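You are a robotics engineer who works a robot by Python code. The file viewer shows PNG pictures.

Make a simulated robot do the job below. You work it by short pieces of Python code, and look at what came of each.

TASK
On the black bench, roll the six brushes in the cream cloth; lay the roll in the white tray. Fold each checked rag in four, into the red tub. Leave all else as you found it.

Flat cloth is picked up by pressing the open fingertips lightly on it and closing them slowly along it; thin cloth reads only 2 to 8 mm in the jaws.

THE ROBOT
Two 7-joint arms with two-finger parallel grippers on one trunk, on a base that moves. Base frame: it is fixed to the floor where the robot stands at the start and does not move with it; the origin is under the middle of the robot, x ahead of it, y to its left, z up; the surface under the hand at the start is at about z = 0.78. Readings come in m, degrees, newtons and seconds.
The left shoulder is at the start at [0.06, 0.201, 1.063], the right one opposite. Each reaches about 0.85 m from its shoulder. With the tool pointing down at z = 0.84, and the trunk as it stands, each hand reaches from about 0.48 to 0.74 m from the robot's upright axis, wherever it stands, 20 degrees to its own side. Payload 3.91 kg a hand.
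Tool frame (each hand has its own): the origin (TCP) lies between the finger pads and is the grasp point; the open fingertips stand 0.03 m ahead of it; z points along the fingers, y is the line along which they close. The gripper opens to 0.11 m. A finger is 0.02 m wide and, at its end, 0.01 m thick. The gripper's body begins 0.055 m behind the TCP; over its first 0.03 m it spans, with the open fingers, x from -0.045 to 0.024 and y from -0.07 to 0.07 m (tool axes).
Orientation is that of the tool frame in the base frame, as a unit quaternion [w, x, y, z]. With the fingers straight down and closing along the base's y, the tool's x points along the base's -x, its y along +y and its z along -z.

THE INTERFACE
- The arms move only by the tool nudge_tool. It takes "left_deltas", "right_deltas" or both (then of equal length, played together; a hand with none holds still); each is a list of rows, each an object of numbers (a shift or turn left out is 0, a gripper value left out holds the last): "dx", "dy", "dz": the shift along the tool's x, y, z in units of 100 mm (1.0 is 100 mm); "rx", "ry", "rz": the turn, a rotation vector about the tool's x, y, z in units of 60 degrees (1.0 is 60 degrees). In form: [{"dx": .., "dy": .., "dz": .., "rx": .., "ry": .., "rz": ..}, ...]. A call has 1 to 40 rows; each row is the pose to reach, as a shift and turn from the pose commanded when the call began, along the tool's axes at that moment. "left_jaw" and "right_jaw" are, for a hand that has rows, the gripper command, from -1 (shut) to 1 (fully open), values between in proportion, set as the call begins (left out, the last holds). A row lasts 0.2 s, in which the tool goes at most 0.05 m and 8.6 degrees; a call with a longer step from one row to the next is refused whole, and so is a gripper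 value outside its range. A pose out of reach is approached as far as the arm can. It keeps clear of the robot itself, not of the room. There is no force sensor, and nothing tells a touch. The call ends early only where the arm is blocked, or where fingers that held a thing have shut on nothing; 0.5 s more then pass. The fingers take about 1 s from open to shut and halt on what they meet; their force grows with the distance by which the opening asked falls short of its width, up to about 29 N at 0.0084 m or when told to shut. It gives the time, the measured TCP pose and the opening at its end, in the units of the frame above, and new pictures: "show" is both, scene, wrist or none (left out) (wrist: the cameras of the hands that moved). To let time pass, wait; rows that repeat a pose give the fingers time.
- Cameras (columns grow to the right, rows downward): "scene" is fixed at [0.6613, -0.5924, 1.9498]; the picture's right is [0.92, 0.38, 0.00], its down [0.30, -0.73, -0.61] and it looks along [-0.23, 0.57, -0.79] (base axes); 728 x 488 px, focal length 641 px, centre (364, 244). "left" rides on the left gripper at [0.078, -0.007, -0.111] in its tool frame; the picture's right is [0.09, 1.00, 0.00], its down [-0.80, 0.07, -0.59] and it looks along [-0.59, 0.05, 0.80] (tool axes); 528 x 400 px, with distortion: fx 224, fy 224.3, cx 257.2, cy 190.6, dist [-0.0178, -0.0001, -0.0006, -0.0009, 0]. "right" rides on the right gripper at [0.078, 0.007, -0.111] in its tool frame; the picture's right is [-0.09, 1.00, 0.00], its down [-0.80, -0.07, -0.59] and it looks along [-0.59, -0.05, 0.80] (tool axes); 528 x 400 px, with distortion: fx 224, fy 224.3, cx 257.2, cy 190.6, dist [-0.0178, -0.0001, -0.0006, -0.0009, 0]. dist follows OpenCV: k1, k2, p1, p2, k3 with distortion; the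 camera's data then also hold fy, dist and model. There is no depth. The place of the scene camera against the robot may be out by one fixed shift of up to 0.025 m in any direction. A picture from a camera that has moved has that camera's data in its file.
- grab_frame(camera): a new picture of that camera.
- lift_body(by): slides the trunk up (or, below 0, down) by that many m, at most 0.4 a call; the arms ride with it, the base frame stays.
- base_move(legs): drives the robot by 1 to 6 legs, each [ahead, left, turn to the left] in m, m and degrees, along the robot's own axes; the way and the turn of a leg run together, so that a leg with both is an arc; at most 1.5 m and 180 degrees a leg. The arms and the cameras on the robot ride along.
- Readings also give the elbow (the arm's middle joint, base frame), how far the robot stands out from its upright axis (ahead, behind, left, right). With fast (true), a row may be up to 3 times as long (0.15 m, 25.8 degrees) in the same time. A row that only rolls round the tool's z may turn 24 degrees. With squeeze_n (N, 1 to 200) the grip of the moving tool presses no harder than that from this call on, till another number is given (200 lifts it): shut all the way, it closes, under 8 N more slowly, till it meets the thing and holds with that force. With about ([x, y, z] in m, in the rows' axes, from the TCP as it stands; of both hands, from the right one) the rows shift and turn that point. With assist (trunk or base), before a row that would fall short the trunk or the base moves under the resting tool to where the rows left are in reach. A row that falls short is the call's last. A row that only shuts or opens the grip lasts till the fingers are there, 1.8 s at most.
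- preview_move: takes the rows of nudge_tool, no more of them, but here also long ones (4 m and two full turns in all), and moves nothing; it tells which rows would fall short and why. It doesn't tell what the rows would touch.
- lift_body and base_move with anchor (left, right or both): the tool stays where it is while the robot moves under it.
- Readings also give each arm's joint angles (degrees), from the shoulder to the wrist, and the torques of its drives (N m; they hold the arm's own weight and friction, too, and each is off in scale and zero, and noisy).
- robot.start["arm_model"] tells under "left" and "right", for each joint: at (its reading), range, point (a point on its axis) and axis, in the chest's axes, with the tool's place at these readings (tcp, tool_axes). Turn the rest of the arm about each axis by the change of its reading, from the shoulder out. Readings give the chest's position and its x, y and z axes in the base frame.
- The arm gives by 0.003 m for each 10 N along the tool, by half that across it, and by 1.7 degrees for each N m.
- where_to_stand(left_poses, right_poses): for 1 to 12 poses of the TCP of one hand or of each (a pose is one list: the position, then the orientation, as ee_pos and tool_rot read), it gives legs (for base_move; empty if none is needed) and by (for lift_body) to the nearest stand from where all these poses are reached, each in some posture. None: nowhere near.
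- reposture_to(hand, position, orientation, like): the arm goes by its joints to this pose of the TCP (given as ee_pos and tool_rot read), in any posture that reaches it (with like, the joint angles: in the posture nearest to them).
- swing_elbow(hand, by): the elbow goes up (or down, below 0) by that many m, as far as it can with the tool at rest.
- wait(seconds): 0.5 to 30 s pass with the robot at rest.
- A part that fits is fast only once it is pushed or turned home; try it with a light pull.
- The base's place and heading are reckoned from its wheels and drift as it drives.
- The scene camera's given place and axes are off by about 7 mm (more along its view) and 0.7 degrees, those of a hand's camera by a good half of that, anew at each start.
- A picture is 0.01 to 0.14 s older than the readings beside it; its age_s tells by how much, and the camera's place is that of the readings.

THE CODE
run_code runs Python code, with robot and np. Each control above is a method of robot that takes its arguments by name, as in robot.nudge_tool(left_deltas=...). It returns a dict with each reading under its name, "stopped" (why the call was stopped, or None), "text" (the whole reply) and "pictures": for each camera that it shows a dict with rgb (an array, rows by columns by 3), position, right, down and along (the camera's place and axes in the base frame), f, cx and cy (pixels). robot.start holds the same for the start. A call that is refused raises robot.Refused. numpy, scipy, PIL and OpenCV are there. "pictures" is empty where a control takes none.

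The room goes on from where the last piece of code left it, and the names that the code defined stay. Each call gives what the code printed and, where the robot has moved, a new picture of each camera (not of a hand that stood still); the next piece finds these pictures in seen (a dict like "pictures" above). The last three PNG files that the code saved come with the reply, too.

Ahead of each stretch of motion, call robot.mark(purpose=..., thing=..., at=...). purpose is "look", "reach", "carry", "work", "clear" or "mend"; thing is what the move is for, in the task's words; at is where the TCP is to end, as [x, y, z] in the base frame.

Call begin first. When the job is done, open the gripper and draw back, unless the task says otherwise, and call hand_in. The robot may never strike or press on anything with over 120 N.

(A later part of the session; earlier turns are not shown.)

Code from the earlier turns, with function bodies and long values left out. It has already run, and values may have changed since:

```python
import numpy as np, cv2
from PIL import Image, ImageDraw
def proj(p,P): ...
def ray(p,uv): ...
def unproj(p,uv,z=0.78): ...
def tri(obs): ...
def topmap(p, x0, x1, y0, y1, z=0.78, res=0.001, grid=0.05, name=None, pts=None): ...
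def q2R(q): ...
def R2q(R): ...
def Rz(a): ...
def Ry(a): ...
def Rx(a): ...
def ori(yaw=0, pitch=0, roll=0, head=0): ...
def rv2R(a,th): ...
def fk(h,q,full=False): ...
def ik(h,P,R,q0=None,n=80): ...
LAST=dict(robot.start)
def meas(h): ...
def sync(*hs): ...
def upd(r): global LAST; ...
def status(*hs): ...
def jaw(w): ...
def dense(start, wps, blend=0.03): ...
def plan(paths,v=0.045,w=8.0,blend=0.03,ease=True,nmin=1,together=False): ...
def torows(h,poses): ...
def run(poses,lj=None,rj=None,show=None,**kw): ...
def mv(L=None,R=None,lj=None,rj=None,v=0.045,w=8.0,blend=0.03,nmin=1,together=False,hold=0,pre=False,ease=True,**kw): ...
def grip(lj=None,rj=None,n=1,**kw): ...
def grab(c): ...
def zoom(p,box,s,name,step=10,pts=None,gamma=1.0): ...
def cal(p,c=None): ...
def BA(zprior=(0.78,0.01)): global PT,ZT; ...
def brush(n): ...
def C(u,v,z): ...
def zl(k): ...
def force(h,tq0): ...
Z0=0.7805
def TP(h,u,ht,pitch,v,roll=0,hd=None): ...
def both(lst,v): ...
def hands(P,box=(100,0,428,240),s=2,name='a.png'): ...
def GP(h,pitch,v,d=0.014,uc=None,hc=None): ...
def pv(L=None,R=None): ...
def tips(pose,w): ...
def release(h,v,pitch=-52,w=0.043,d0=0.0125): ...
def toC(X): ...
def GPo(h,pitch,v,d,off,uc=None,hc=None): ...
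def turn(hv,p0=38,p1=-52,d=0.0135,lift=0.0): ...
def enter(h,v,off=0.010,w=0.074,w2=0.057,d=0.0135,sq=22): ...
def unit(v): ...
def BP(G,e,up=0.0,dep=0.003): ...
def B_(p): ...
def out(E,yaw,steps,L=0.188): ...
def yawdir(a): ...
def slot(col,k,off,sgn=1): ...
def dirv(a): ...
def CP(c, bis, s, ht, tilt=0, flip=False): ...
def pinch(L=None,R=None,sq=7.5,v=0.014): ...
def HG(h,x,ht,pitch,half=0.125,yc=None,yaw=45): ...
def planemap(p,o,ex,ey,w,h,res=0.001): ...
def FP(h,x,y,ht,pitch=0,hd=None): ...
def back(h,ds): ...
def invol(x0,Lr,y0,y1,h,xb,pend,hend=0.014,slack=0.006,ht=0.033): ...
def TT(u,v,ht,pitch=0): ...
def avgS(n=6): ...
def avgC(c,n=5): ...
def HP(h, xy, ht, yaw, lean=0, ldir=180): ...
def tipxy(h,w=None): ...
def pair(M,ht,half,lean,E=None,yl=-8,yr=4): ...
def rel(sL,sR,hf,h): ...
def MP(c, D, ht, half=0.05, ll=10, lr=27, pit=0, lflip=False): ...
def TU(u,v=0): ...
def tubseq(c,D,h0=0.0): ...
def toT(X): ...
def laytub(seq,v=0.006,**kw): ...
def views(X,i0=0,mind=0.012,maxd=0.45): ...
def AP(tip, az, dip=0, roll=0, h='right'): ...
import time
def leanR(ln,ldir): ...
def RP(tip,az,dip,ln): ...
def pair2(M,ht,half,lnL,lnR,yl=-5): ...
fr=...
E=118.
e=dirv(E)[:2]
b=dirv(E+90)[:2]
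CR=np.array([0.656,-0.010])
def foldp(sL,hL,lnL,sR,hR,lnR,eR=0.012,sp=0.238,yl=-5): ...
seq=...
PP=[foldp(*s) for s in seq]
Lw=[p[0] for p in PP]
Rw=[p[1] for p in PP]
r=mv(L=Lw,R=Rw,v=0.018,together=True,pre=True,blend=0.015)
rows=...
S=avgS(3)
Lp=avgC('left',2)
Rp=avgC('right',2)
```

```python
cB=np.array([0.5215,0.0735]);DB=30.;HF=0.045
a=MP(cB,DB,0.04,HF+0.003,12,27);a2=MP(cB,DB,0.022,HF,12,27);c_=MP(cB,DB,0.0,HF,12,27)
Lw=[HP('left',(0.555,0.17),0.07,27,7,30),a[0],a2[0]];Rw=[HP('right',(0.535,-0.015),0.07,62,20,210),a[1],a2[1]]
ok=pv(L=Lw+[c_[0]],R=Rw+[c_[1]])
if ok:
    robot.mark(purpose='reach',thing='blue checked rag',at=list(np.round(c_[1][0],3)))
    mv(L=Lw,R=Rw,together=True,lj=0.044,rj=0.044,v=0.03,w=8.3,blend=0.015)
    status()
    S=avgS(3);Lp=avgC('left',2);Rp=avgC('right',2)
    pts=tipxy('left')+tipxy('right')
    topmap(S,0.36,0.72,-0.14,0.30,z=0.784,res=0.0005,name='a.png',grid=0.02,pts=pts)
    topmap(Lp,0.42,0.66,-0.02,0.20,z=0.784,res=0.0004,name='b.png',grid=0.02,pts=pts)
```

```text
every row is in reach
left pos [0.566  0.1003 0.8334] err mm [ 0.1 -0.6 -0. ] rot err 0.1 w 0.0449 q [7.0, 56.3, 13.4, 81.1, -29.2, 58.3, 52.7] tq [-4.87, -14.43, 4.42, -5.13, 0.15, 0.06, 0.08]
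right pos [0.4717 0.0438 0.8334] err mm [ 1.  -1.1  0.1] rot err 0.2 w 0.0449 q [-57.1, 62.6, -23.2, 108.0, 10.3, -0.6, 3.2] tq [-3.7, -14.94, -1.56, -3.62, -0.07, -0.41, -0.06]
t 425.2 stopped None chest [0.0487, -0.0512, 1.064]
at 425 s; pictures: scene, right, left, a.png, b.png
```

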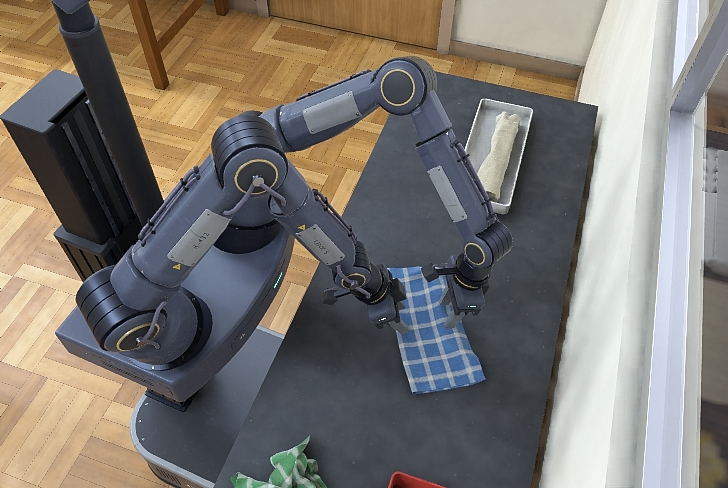

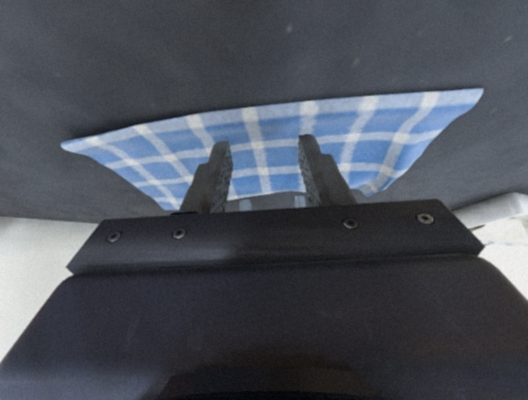

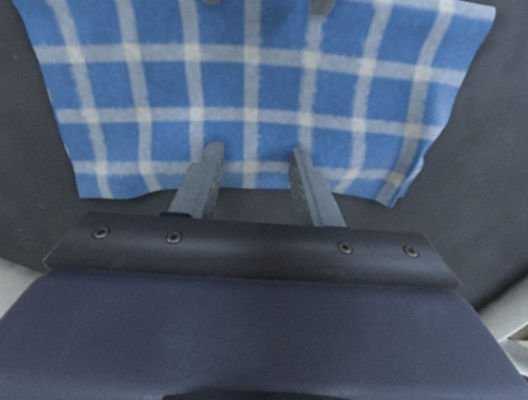

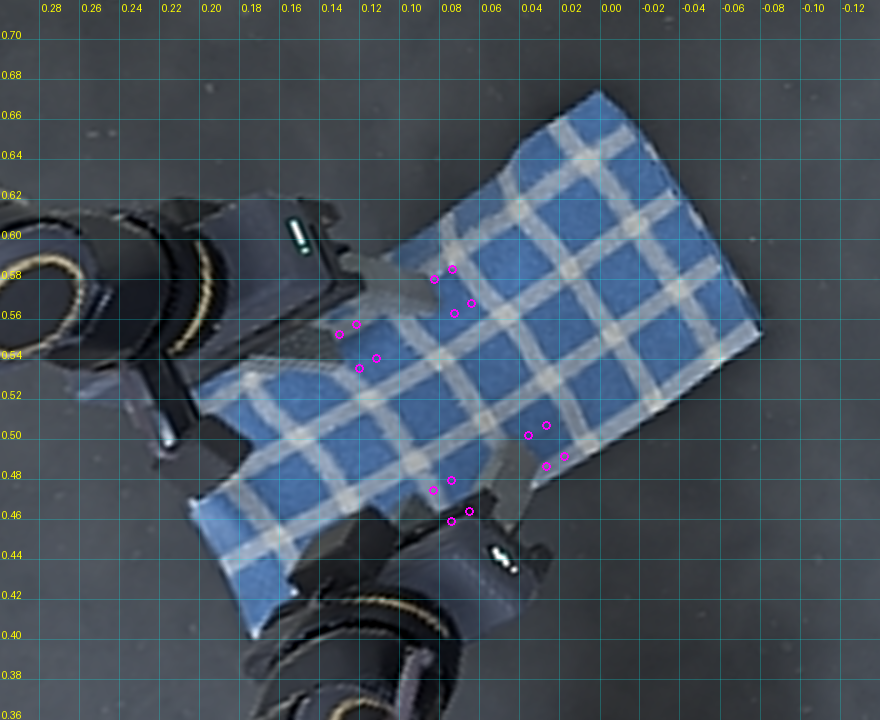

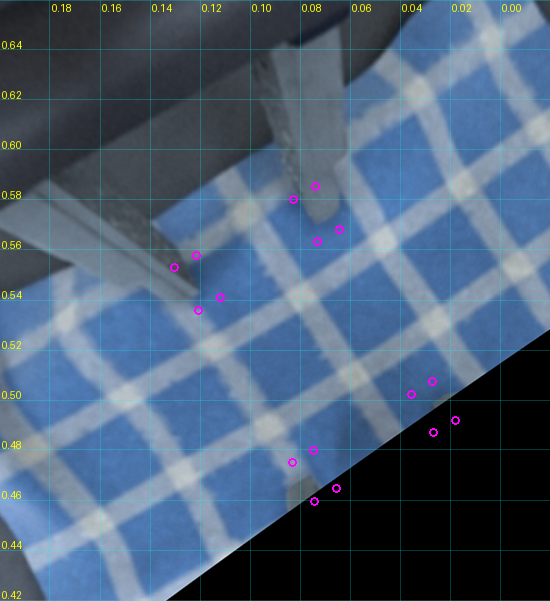

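```python
cB=cB+0.001*dirv(30)[:2]
mv(L=[MP(cB,DB,0.0004,HF,12,27)[0]],R=[MP(cB,DB,-0.0012,HF,12,27)[1]],v=0.01)
status()
Lp=avgC('left',2);Rp=avgC('right',2)
hands({'left':Lp,'right':Rp},(60,40,468,230),2,'c.png')
```

```text
left pos [0.567  0.1012 0.8135] err mm [ 0.3 -0.2  1.7] rot err 0.4 w 0.0437 q [7.5, 58.8, 12.8, 80.2, -29.5, 56.6, 52.0] tq [-3.72, -13.33, 3.12, -4.5, -0.09, -0.09, 0.0]
right pos [0.4729 0.0446 0.812 ] err mm [ 1.3 -0.8  1.9] rot err 0.2 w 0.0441 q [-55.4, 65.9, -22.0, 107.1, 10.2, -3.7, 3.2] tq [-2.43, -13.4, -1.25, -2.08, -0.1, -0.16, -0.06]
t 426.9 stopped None chest [0.0481, -0.0513, 1.0641]
at 427 s; pictures: scene, right, left, c.png
```

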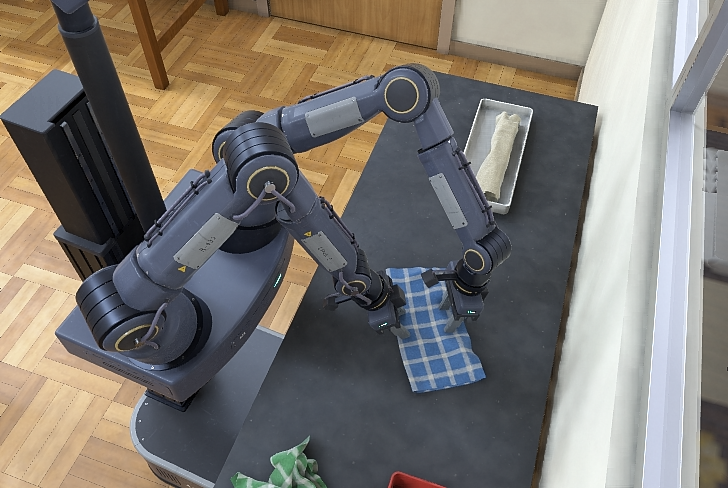

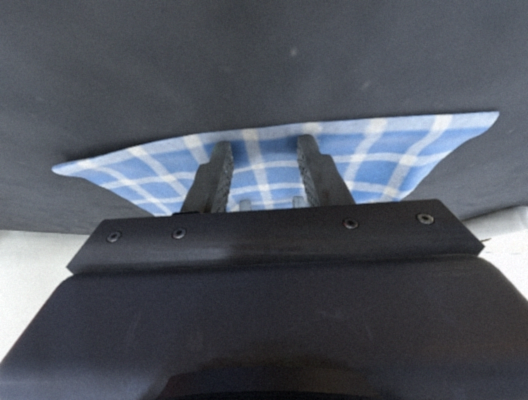

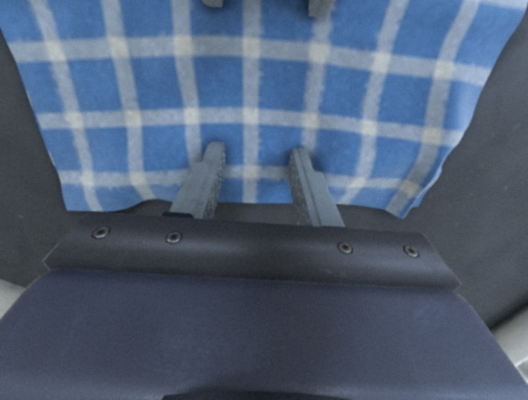

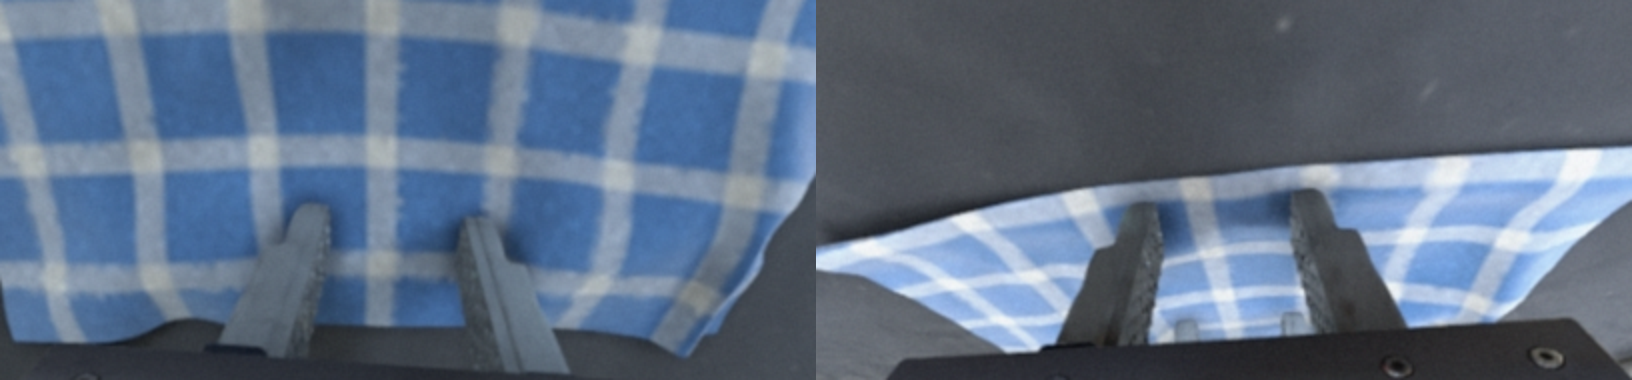

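```python
grip(lj=0,rj=0,squeeze_n=7.5)
print(LAST['left_gripper_width'],LAST['right_gripper_width'])
grip(lj=0,rj=0,squeeze_n=14)
status()
S=avgS(2);Lp=avgC('left',2);Rp=avgC('right',2)
hands({'left':Lp,'right':Rp},(60,0,468,230),2,'c.png')
```

```text
0.0066 0.0031
left pos [0.5672 0.1005 0.814 ] err mm [ 0.5 -0.9  2.2] rot err 0.3 w 0.0035 q [7.2, 58.5, 12.5, 80.5, -29.5, 56.1, 52.5] tq [-3.05, -12.74, 2.02, -4.27, -0.38, -0.13, 0.07]
right pos [0.4727 0.0449 0.812 ] err mm [ 1.1 -0.5  1.9] rot err 0.5 w 0.0031 q [-55.1, 65.8, -21.6, 107.4, 10.1, -4.4, 3.1] tq [-2.8, -13.08, -1.19, -1.67, -0.02, 0.13, -0.03]
t 431.2 stopped None chest [0.0481, -0.0514, 1.064]
at 431 s; pictures: scene, right, left, c.png
```

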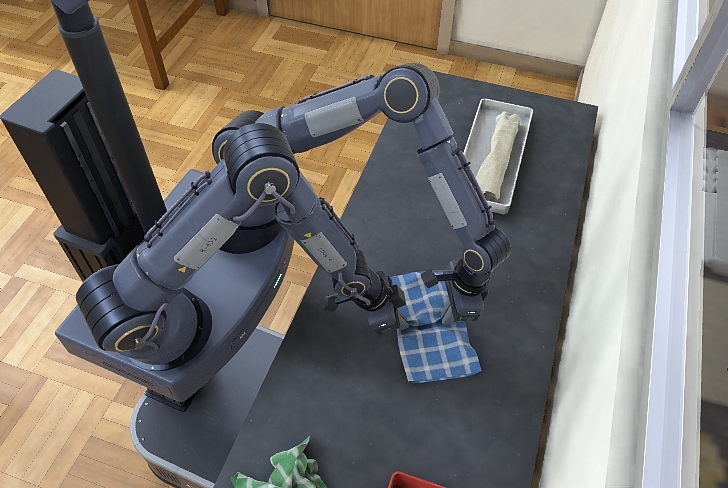

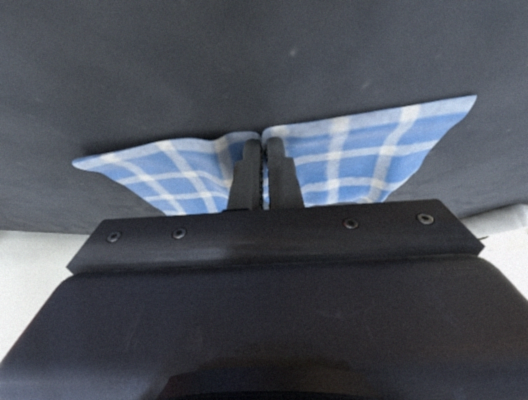

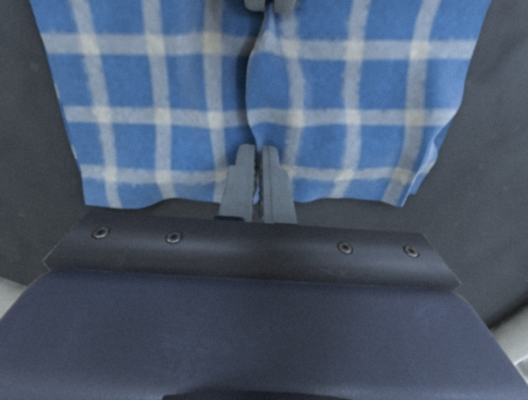

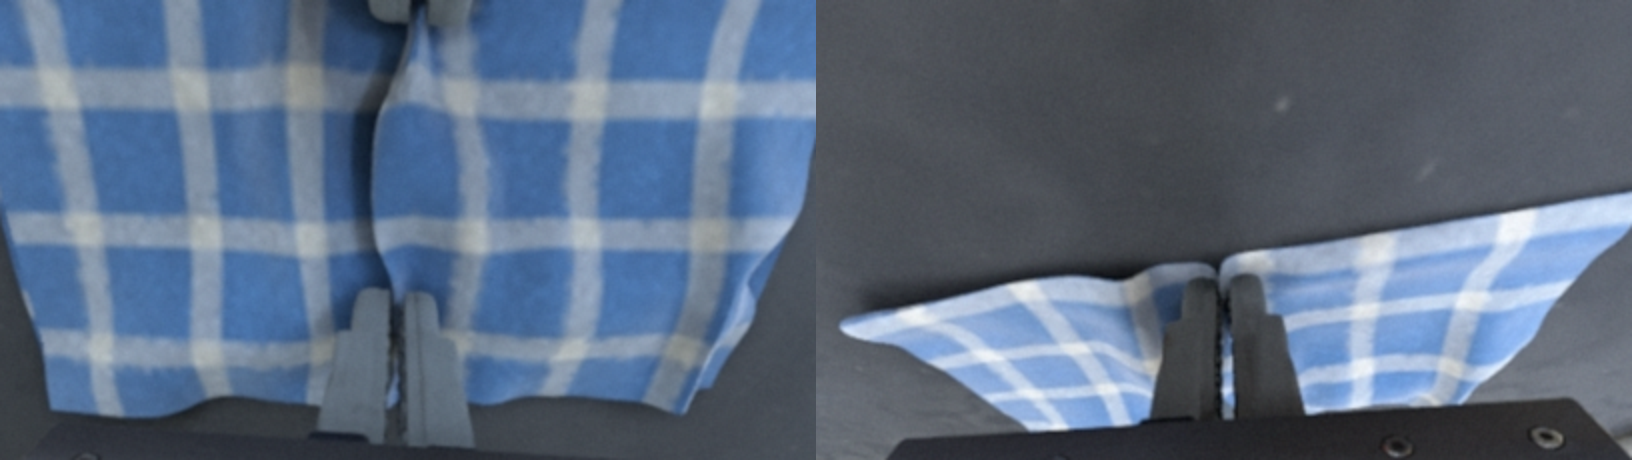

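```python
robot.mark(purpose='work',thing='blue checked rag',at=[0.49,0.03,0.98])
sq=[MP(cB,DB,0.03,HF,12,27),MP(cB,DB,0.10,HF,12,27),MP(cB+[0.015,-0.01],DB+5,0.17,HF,13,26,3)]
mv(L=[p[0] for p in sq],R=[p[1] for p in sq],together=True,v=0.022)
status()
S=avgS(2);Lp=avgC('left',1);Rp=avgC('right',1)
zoom(S,(340,220,520,380),6,'a.png',20)
```

```text
left pos [0.5796 0.096  0.9818] err mm [ 0.7 -0.7  0.4] rot err 0.2 w 0.0023 q [4.2, 43.2, 17.5, 75.3, -21.1, 74.7, 54.3] tq [-4.15, -13.92, 4.31, -7.0, 0.23, 0.04, 0.06]
right pos [0.4898 0.0314 0.9812] err mm [ 0.9 -1.1 -0.2] rot err 0.3 w 0.0031 q [-65.7, 44.1, -33.2, 103.9, 6.1, 24.1, -2.1] tq [-2.95, -11.11, -1.51, -5.34, -0.05, -0.54, -0.04]
t 433.8 stopped None chest [0.0486, -0.0514, 1.0633]
at 434 s; pictures: scene, right, left, a.png
```

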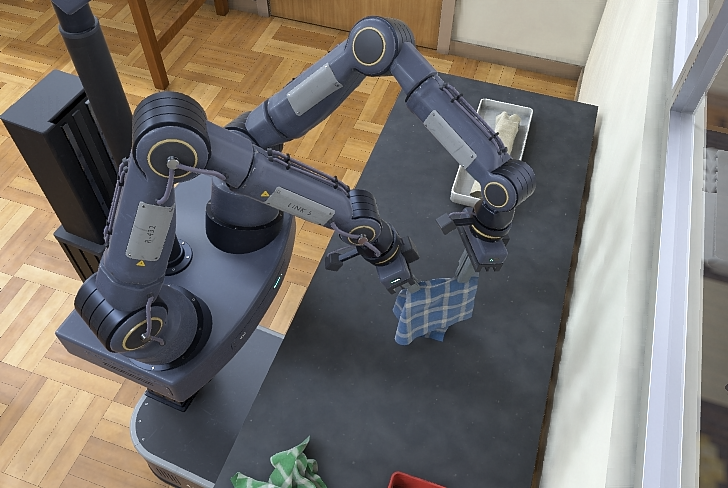

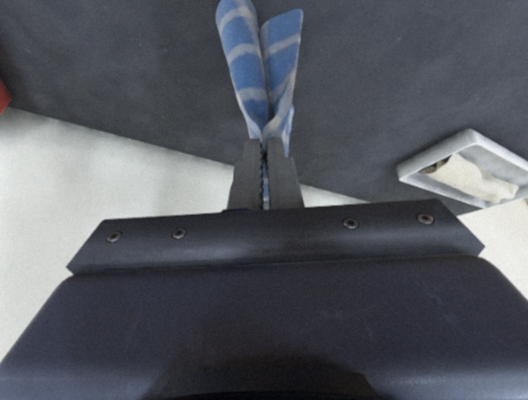

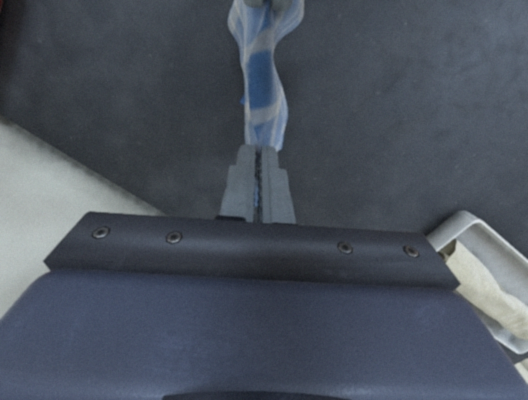

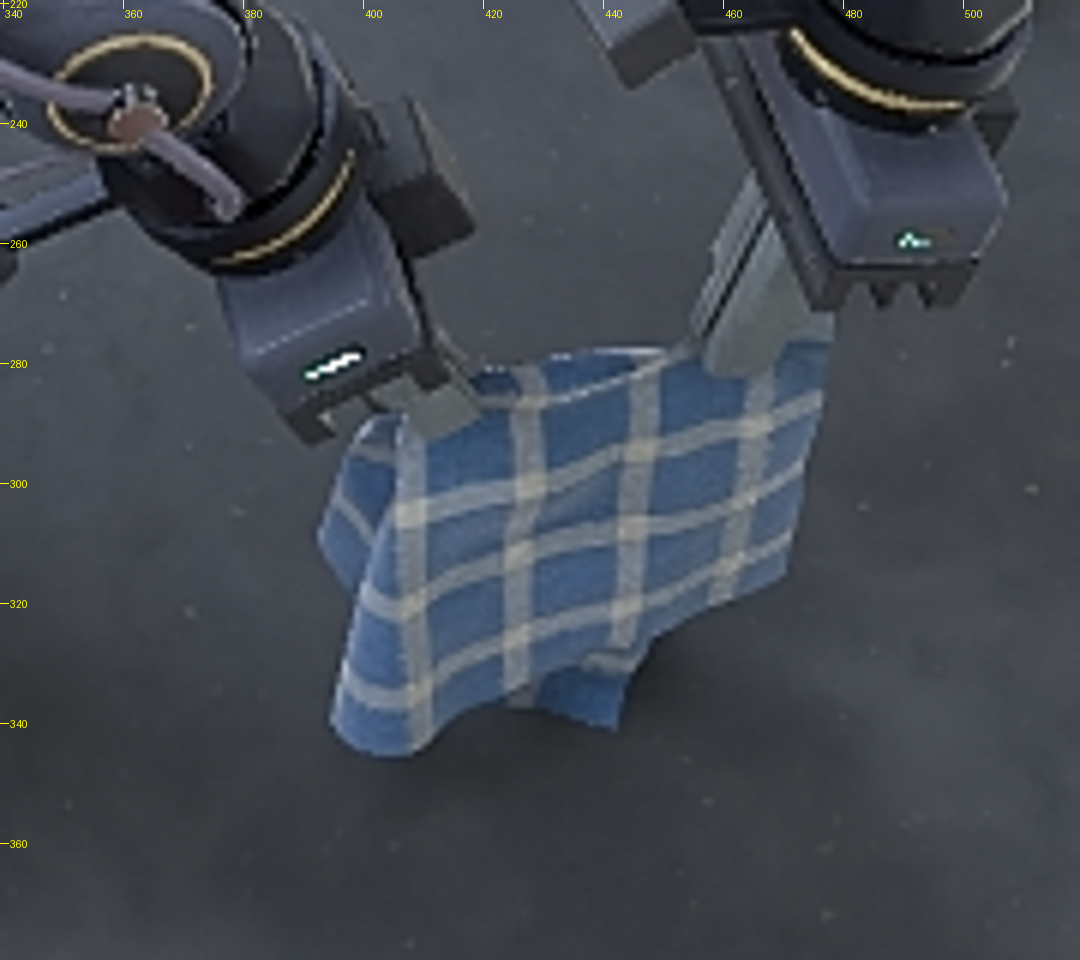

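```python
def rollp(PP,c,ht,D,ang):
    Q=leanR(ang,D);c3=np.r_[c,Z0+ht];return [(c3+Q@(p-c3),Q@R_) for p,R_ in PP]
c2=np.array([0.48,-0.02]);D2=65.
sq=[rollp(MP((0.51,0.03),50,0.20,HF,13,26),(0.51,0.03),0.20,50,25),rollp(MP(c2,D2,0.225,HF,13,26),c2,0.225,D2,60)]
Lw=[p[0] for p in sq];Rw=[p[1] for p in sq]
r=mv(L=Lw,R=Rw,together=True,v=0.03,w=8,pre=True)
if 'every row' in r['text']:
    robot.mark(purpose='mend',thing='blue checked rag',at=list(np.round(Rw[-1][0],3)))
    mv(L=Lw,R=Rw,together=True,v=0.03,w=8)
    status()
    S=avgS(1);Lp=avgC('left',1);Rp=avgC('right',1)
    zoom(S,(310,240,470,400),6,'a.png',20)
```

```text
10 rows: every row is in reach
left pos [0.5025 0.0279 0.9753] err mm [ 0.6 -0.9  0.6] rot err 0.4 w 0.0023 q [26.6, 54.2, 29.6, 85.1, 22.2, 77.9, 58.6] tq [-4.41, -13.98, 6.38, -3.76, 0.88, 0.48, 0.04]
right pos [ 0.4793 -0.0234  1.0704] err mm [ 0.4 -1.7 -0.4] rot err 0.2 w 0.0031 q [-54.3, 59.0, -26.3, 59.2, -10.5, 107.1, -31.0] tq [-4.71, -16.74, -1.43, -5.63, -0.43, 0.51, -0.09]
t 436.8 stopped None chest [0.0489, -0.051, 1.064]
at 437 s; pictures: scene, right, left, a.png
```

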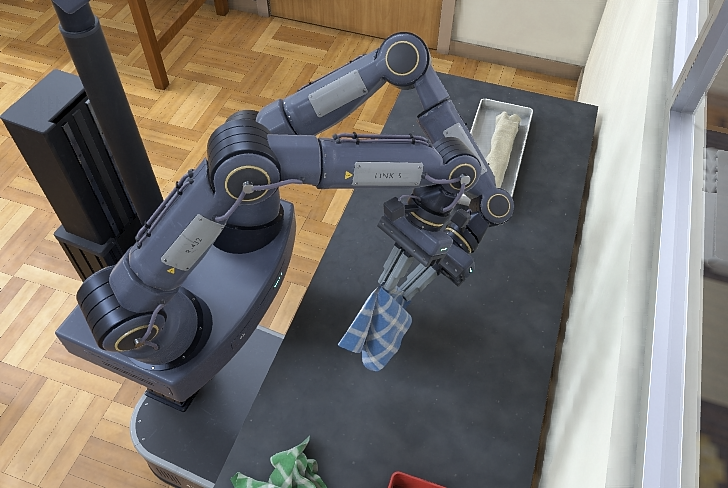

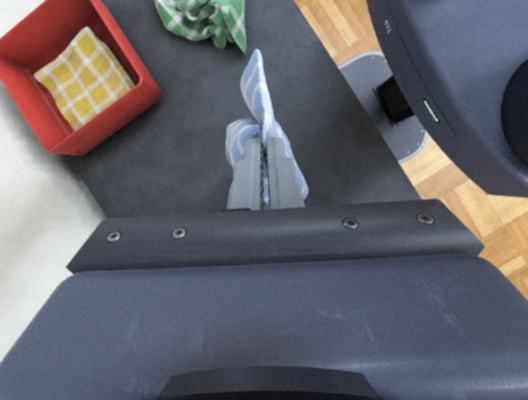

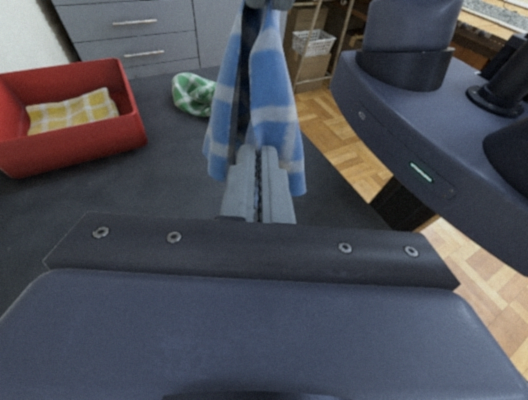

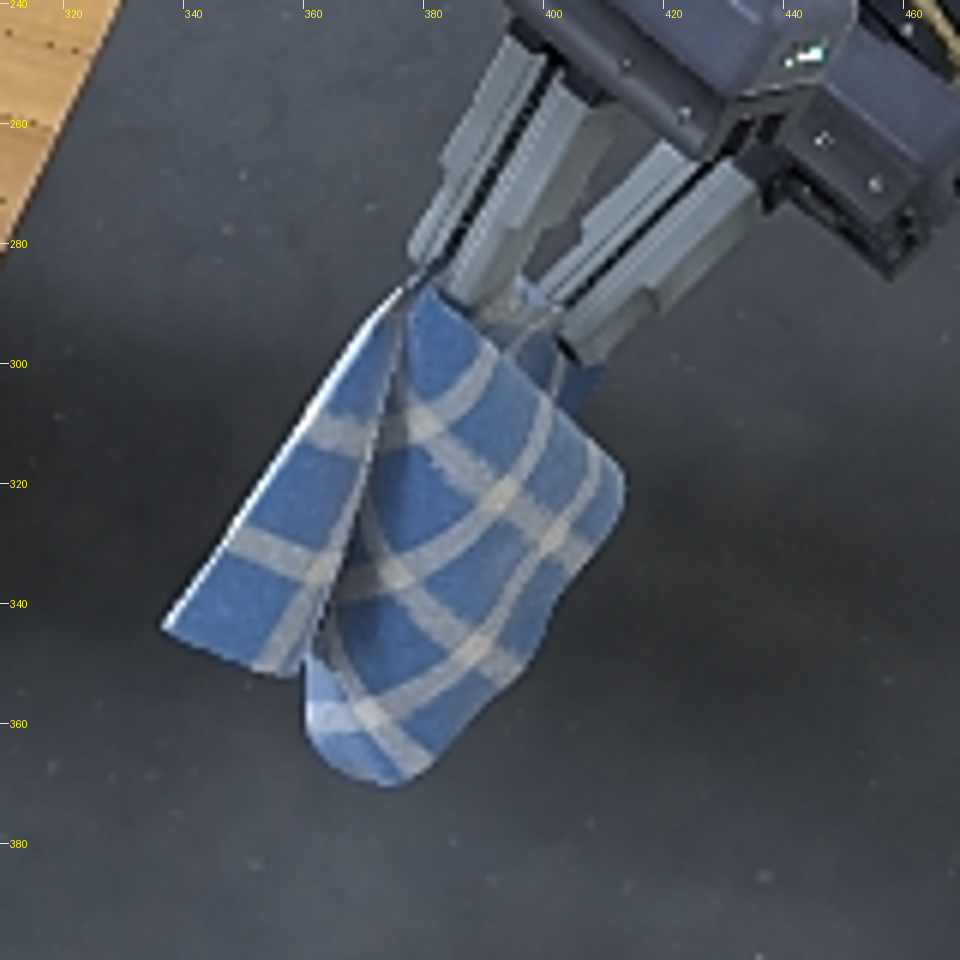

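```python
S=avgS(3);Lp=avgC('left',3);Rp=avgC('right',3)
zoom(S,(325,265,425,385),8,'a.png',10,gamma=0.85)
zoom(Lp,(185,0,335,215),5,'b.png',10,gamma=0.7)
zoom(Rp,(200,35,330,215),6,'c.png',10)
```

```text
at 439 s; pictures: a.png, b.png, c.png
```

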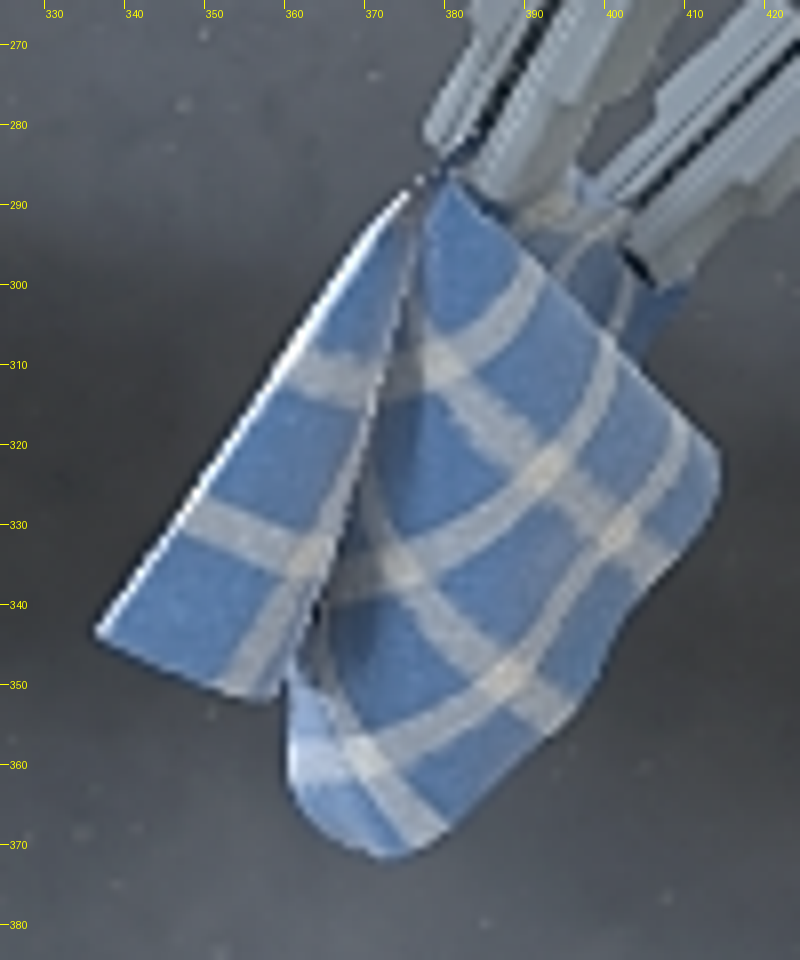

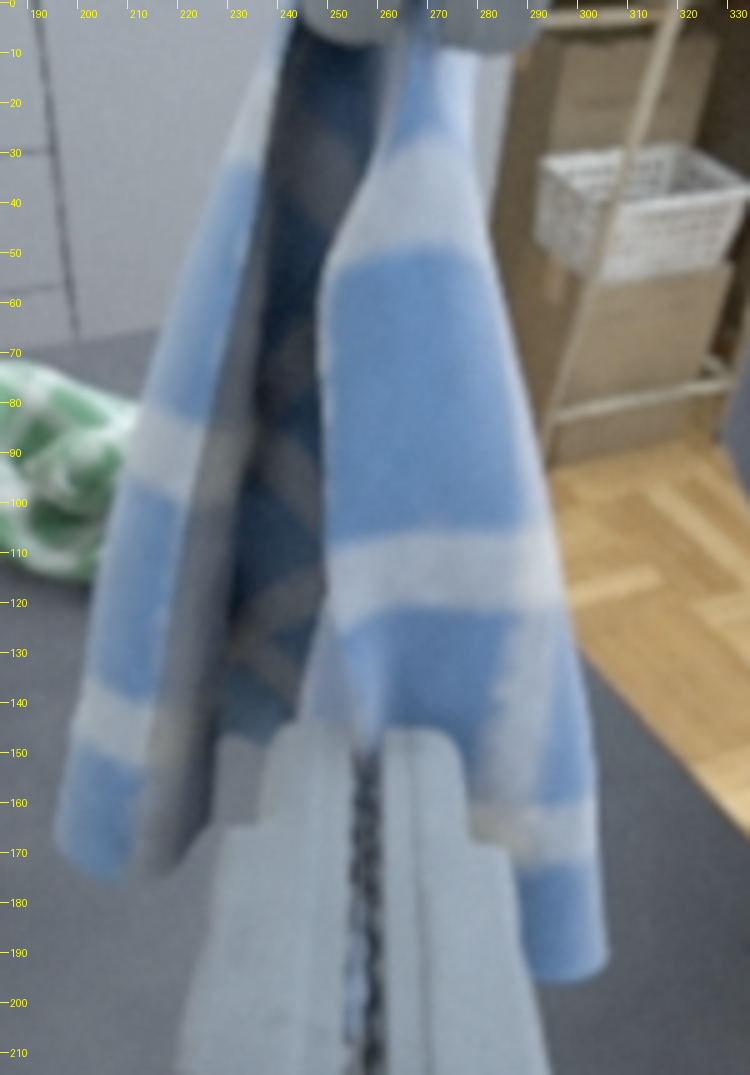

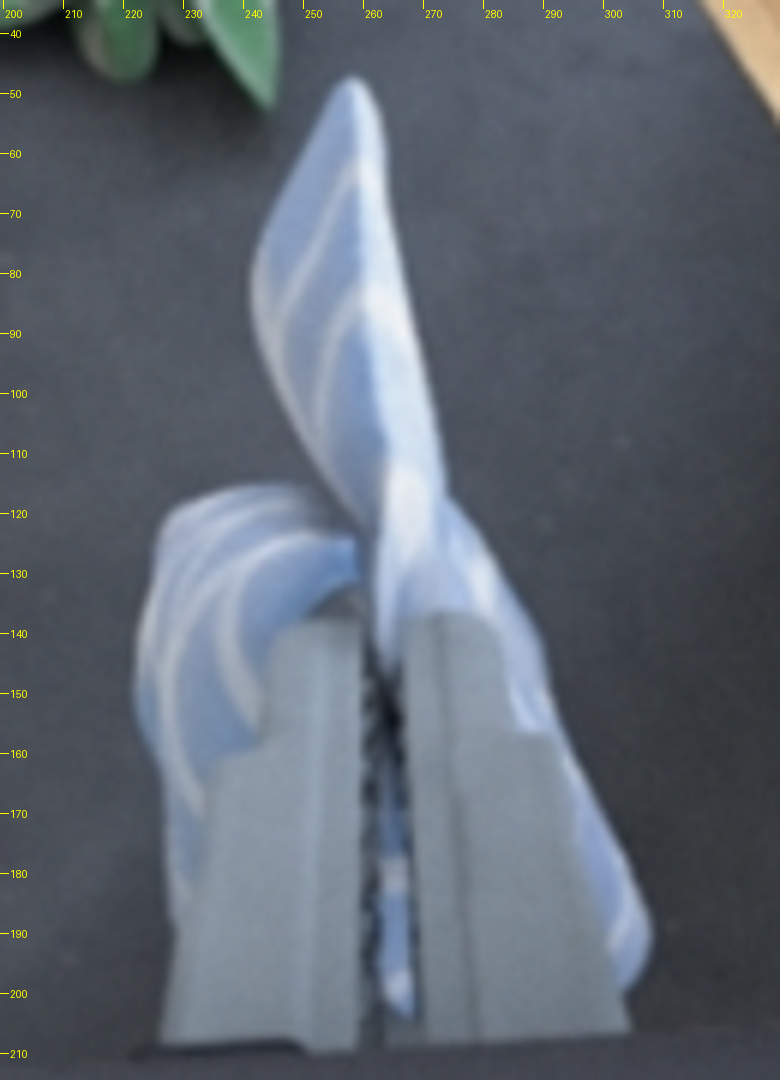

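```python
c2=np.array([0.49,-0.01]);D2=58.;RL_=36
pp=rollp(MP(c2,D2,0.215,HF,13,26),c2,0.215,D2,RL_)
robot.mark(purpose='mend',thing='blue checked rag',at=list(np.round(pp[1][0],3)))
mv(L=[pp[0]],R=[pp[1]],together=True,v=0.02,w=6)
status()
time.sleep(1.0)
S=avgS(3);Lp=avgC('left',2);Rp=avgC('right',2)
zoom(S,(335,255,455,385),7,'a.png',10,gamma=0.85)
Image.fromarray(np.hstack([np.array(zoom(Lp,(185,0,335,215),4,None,10,gamma=0.7)),np.array(zoom(Rp,(185,0,335,215),4,None,10))])).save('b.png')
```

```text
left pos [0.5227 0.0419 0.9893] err mm [ 1.  -0.6  0.1] rot err 0.3 w 0.0023 q [15.2, 46.2, 23.8, 80.1, 7.7, 78.7, 65.3] tq [-3.56, -13.36, 5.67, -5.36, 0.87, 0.22, -0.03]
right pos [ 0.4754 -0.0349  1.0537] err mm [ 0.8 -1.  -0.6] rot err 0.1 w 0.0031 q [-55.0, 43.8, -27.4, 79.9, -2.6, 79.8, -25.5] tq [-4.19, -13.11, -1.18, -5.94, -0.2, 0.16, 0.01]
t 440.8 stopped None chest [0.0488, -0.0513, 1.0636]
at 442 s; pictures: scene, right, left, a.png, b.png
```

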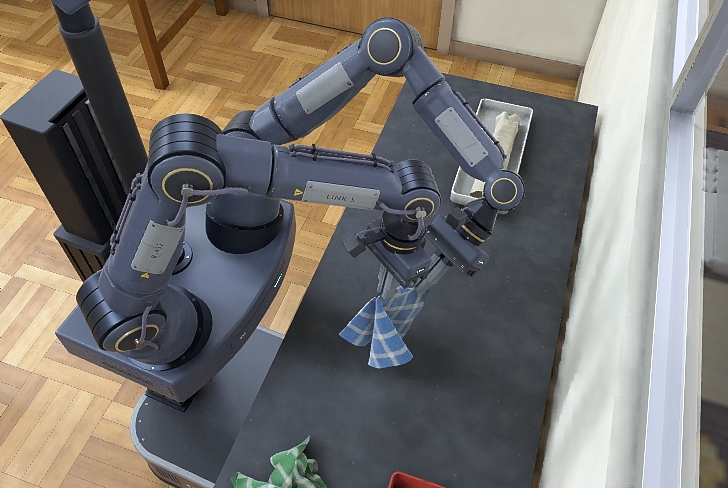

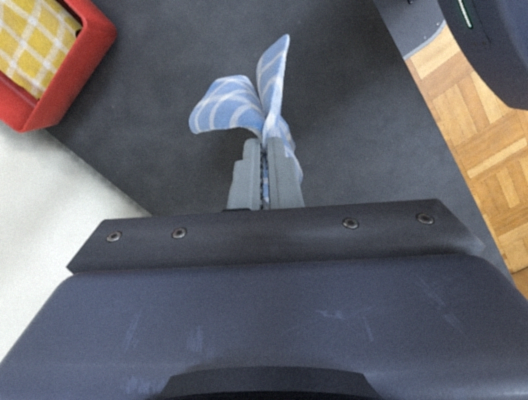

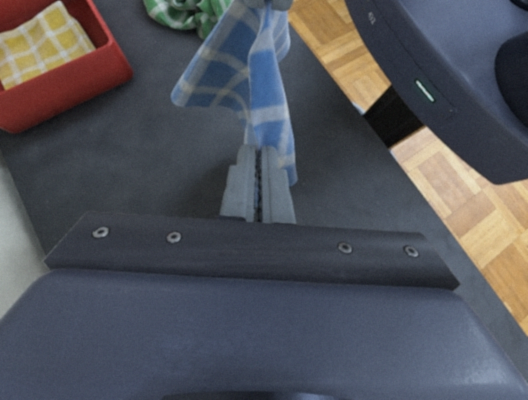

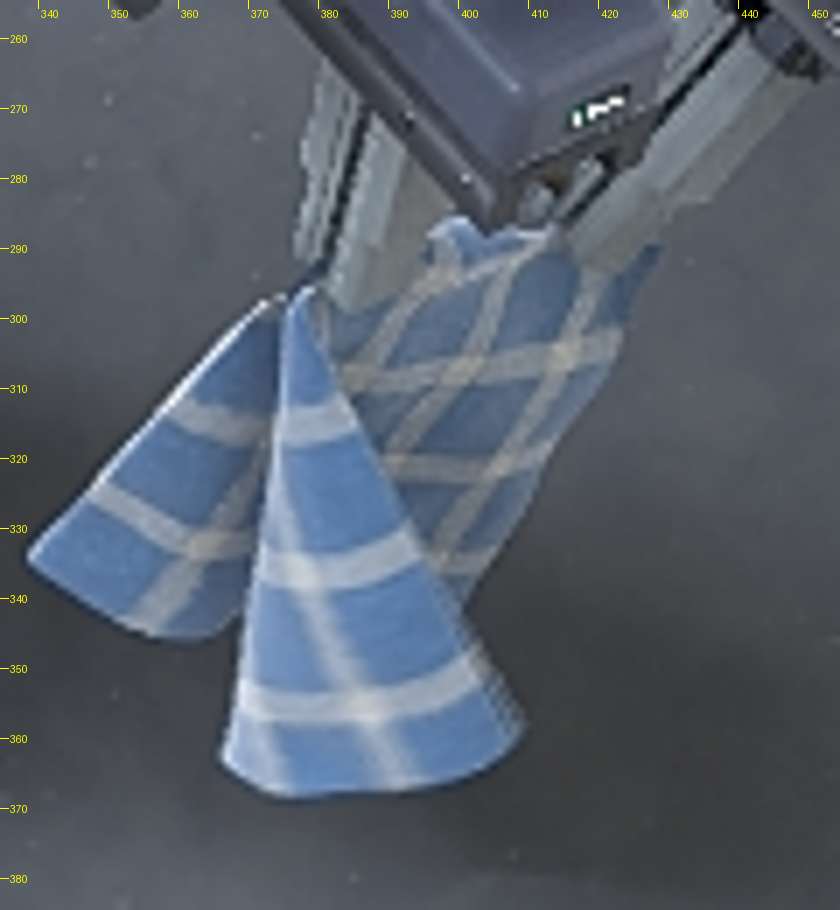

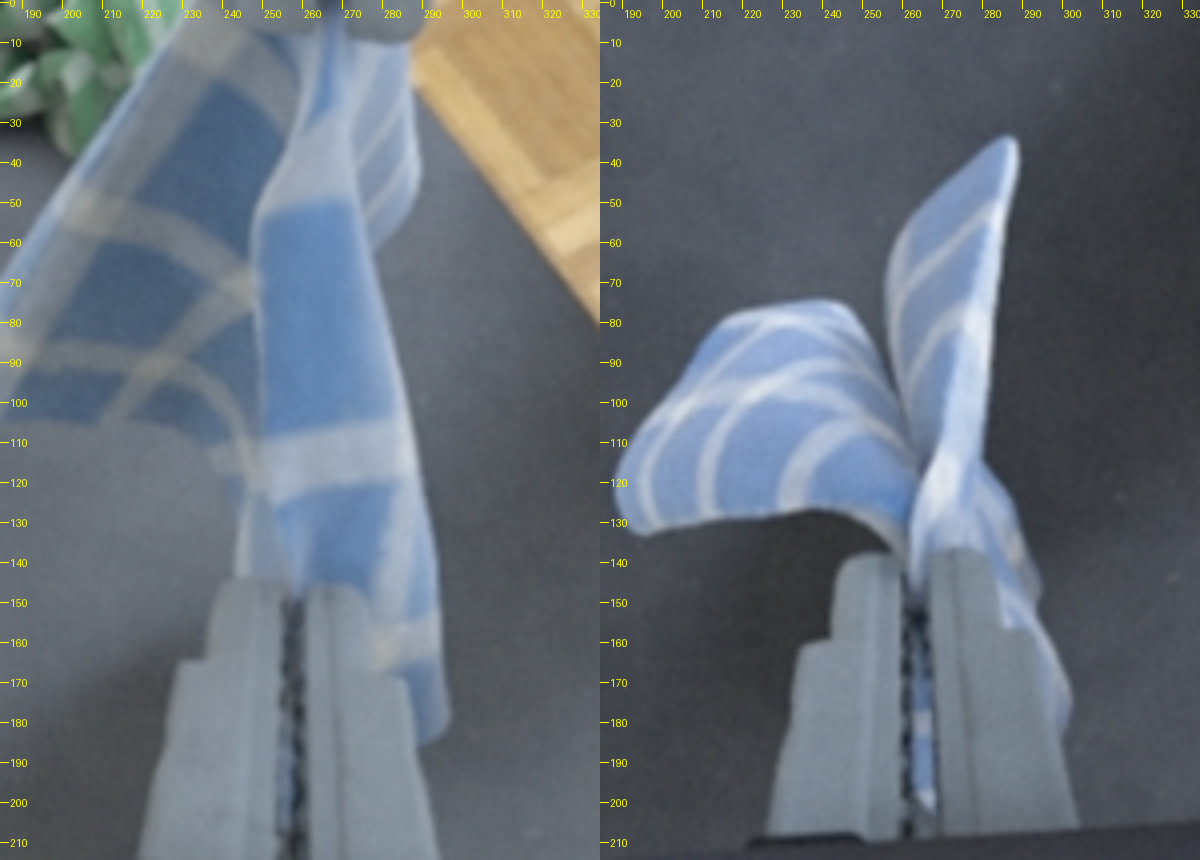

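```python
def MPd(c,D,ht,ll,lr,pit=0,deep=0.0,half=None):
    half=HF if half is None else half
    l,r_=MP(c,D,ht,half,ll,lr,pit)
    P_=leanR(pit,D+90)
    return [(l[0]+P_@np.array([0,0,-deep]),l[1]),r_]
rows=[rollp(MPd(c2,D2,0.215,ll,26,0,dp),c2,0.215,D2,RL_)[0] for ll,dp in ((13,0),(13,0),(13,0),(15,0.006),(17,0.016),(19,0.027),(20,0.036),(20,0.039))]
ok=pv(L=rows)
if ok:
    robot.mark(purpose='mend',thing='blue checked rag',at=list(np.round(rows[-1][0],3)))
    run({'left':rows},lj=0.05,squeeze_n=200)
    L1=cal(grab('left'));S1=cal(grab('scene'))
    grip(lj=0,squeeze_n=12)
    status()
    S=avgS(2);Lp=avgC('left',2)
    Image.fromarray(np.hstack([np.array(zoom(p,(335,255,455,385),5,None,10,gamma=0.85)) for p in (S1,S)])).save('a.png')
    Image.fromarray(np.hstack([np.array(zoom(p,(165,0,345,215),4,None,10,gamma=0.7)) for p in (L1,Lp)])).save('b.png')
```

```text
every row is in reach
left pos [0.5117 0.0253 0.9557] err mm [ 0.7 -0.2  0.1] rot err 0.4 w 0.0043 q [17.5, 52.0, 24.6, 81.5, 10.9, 76.7, 61.3] tq [-4.1, -13.48, 5.83, -4.96, 0.81, 0.38, 0.04]
right pos [ 0.4754 -0.0351  1.0539] err mm [ 0.8 -1.2 -0.4] rot err 0.2 w 0.0031 q [-55.1, 43.8, -27.5, 79.9, -2.7, 79.8, -25.5] tq [-3.87, -12.68, -0.73, -6.05, -0.12, 0.21, -0.02]
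t 447.8 stopped None chest [0.0488, -0.0513, 1.0636]
at 448 s; pictures: scene, left, a.png, b.png
```

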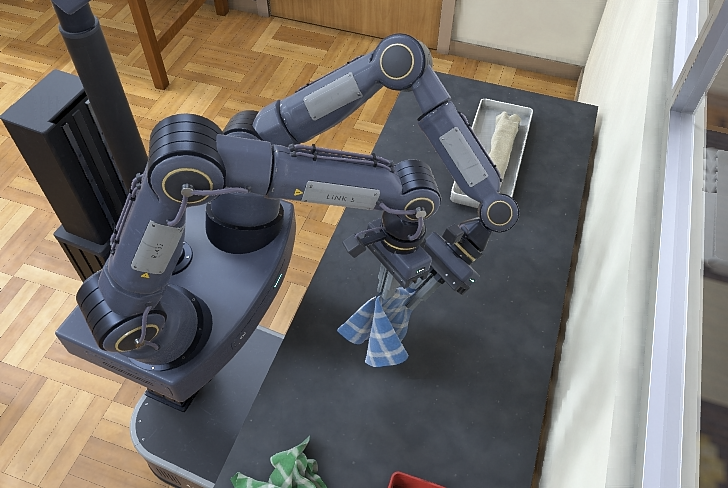

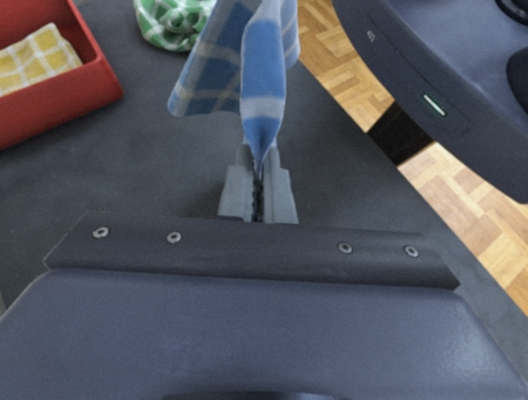

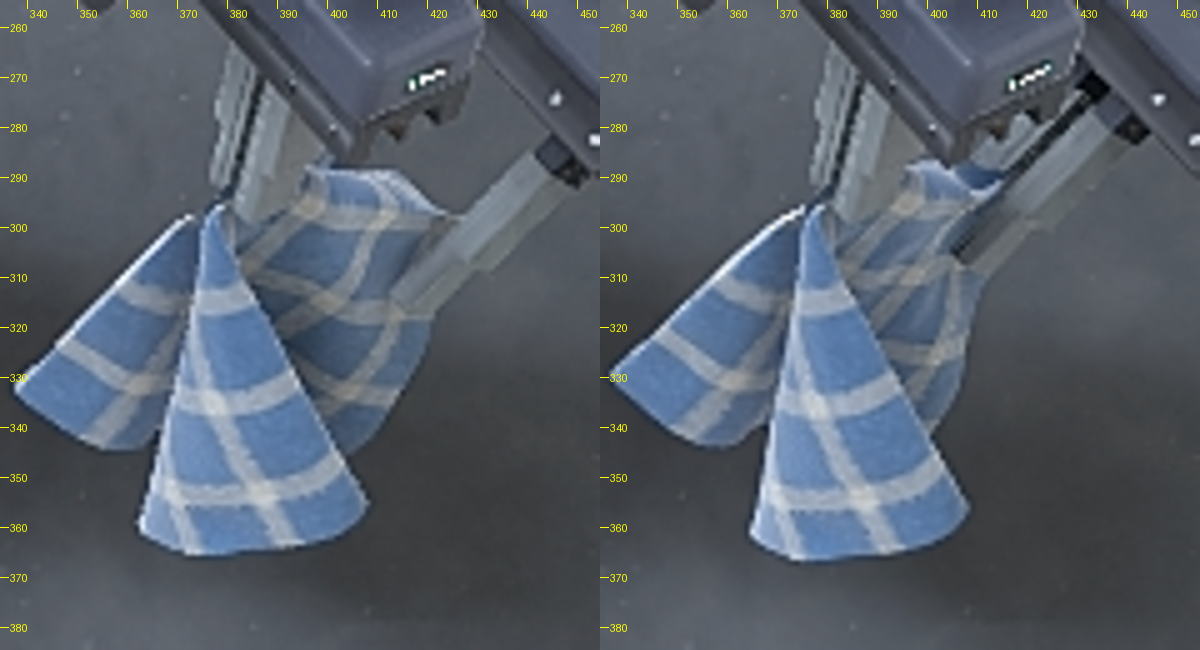

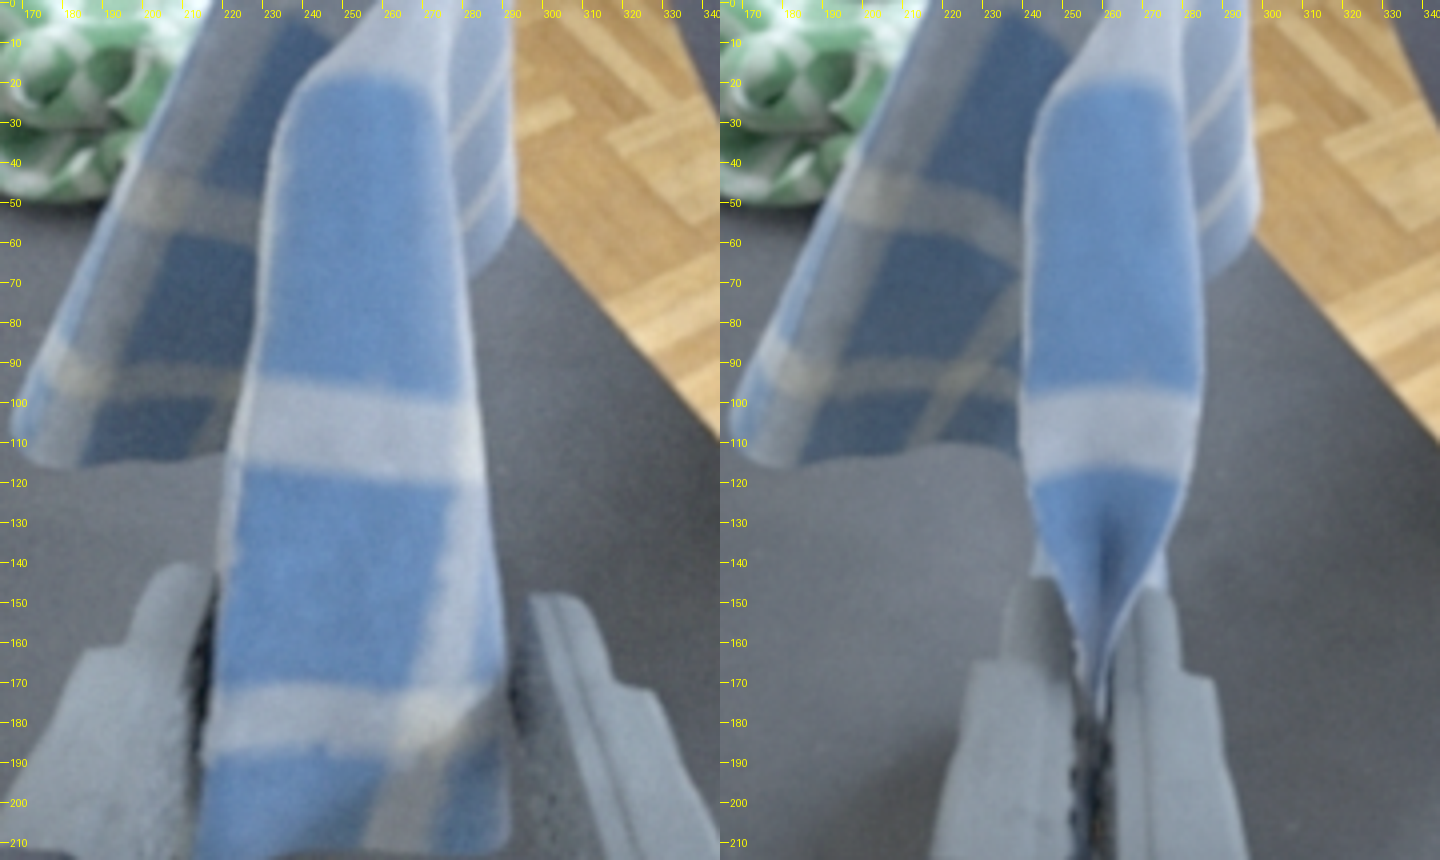

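```python
c3=np.array([0.53,-0.02]);D3=52.
pp=MPd(c3,D3,0.22,20,26,0,0.039)
robot.mark(purpose='mend',thing='blue checked rag',at=list(np.round(pp[1][0],3)))
mv(L=[pp[0]],R=[pp[1]],together=True,v=0.02,w=7)
status()
time.sleep(0.7)
S=avgS(2);Lp=avgC('left',1);Rp=avgC('right',1)
zoom(S,(365,265,485,395),7,'a.png',10,gamma=0.85)
```

```text
left pos [0.5639 0.0243 0.9928] err mm [-0.1 -1.   0.3] rot err 0.3 w 0.0043 q [-2.4, 44.7, 16.0, 75.0, -12.5, 74.5, 74.6] tq [-4.41, -14.22, 4.04, -7.58, 0.25, 0.07, 0.04]
right pos [ 0.4945 -0.0669  1.0309] err mm [ 0.3 -1.8 -0.5] rot err 0.2 w 0.0031 q [-45.0, 25.3, -23.3, 107.7, 7.3, 34.4, -35.7] tq [-3.7, -8.46, 0.12, -6.16, 0.04, -0.3, 0.02]
t 449.8 stopped None chest [0.0486, -0.0519, 1.0628]
at 451 s; pictures: scene, right, left, a.png
```

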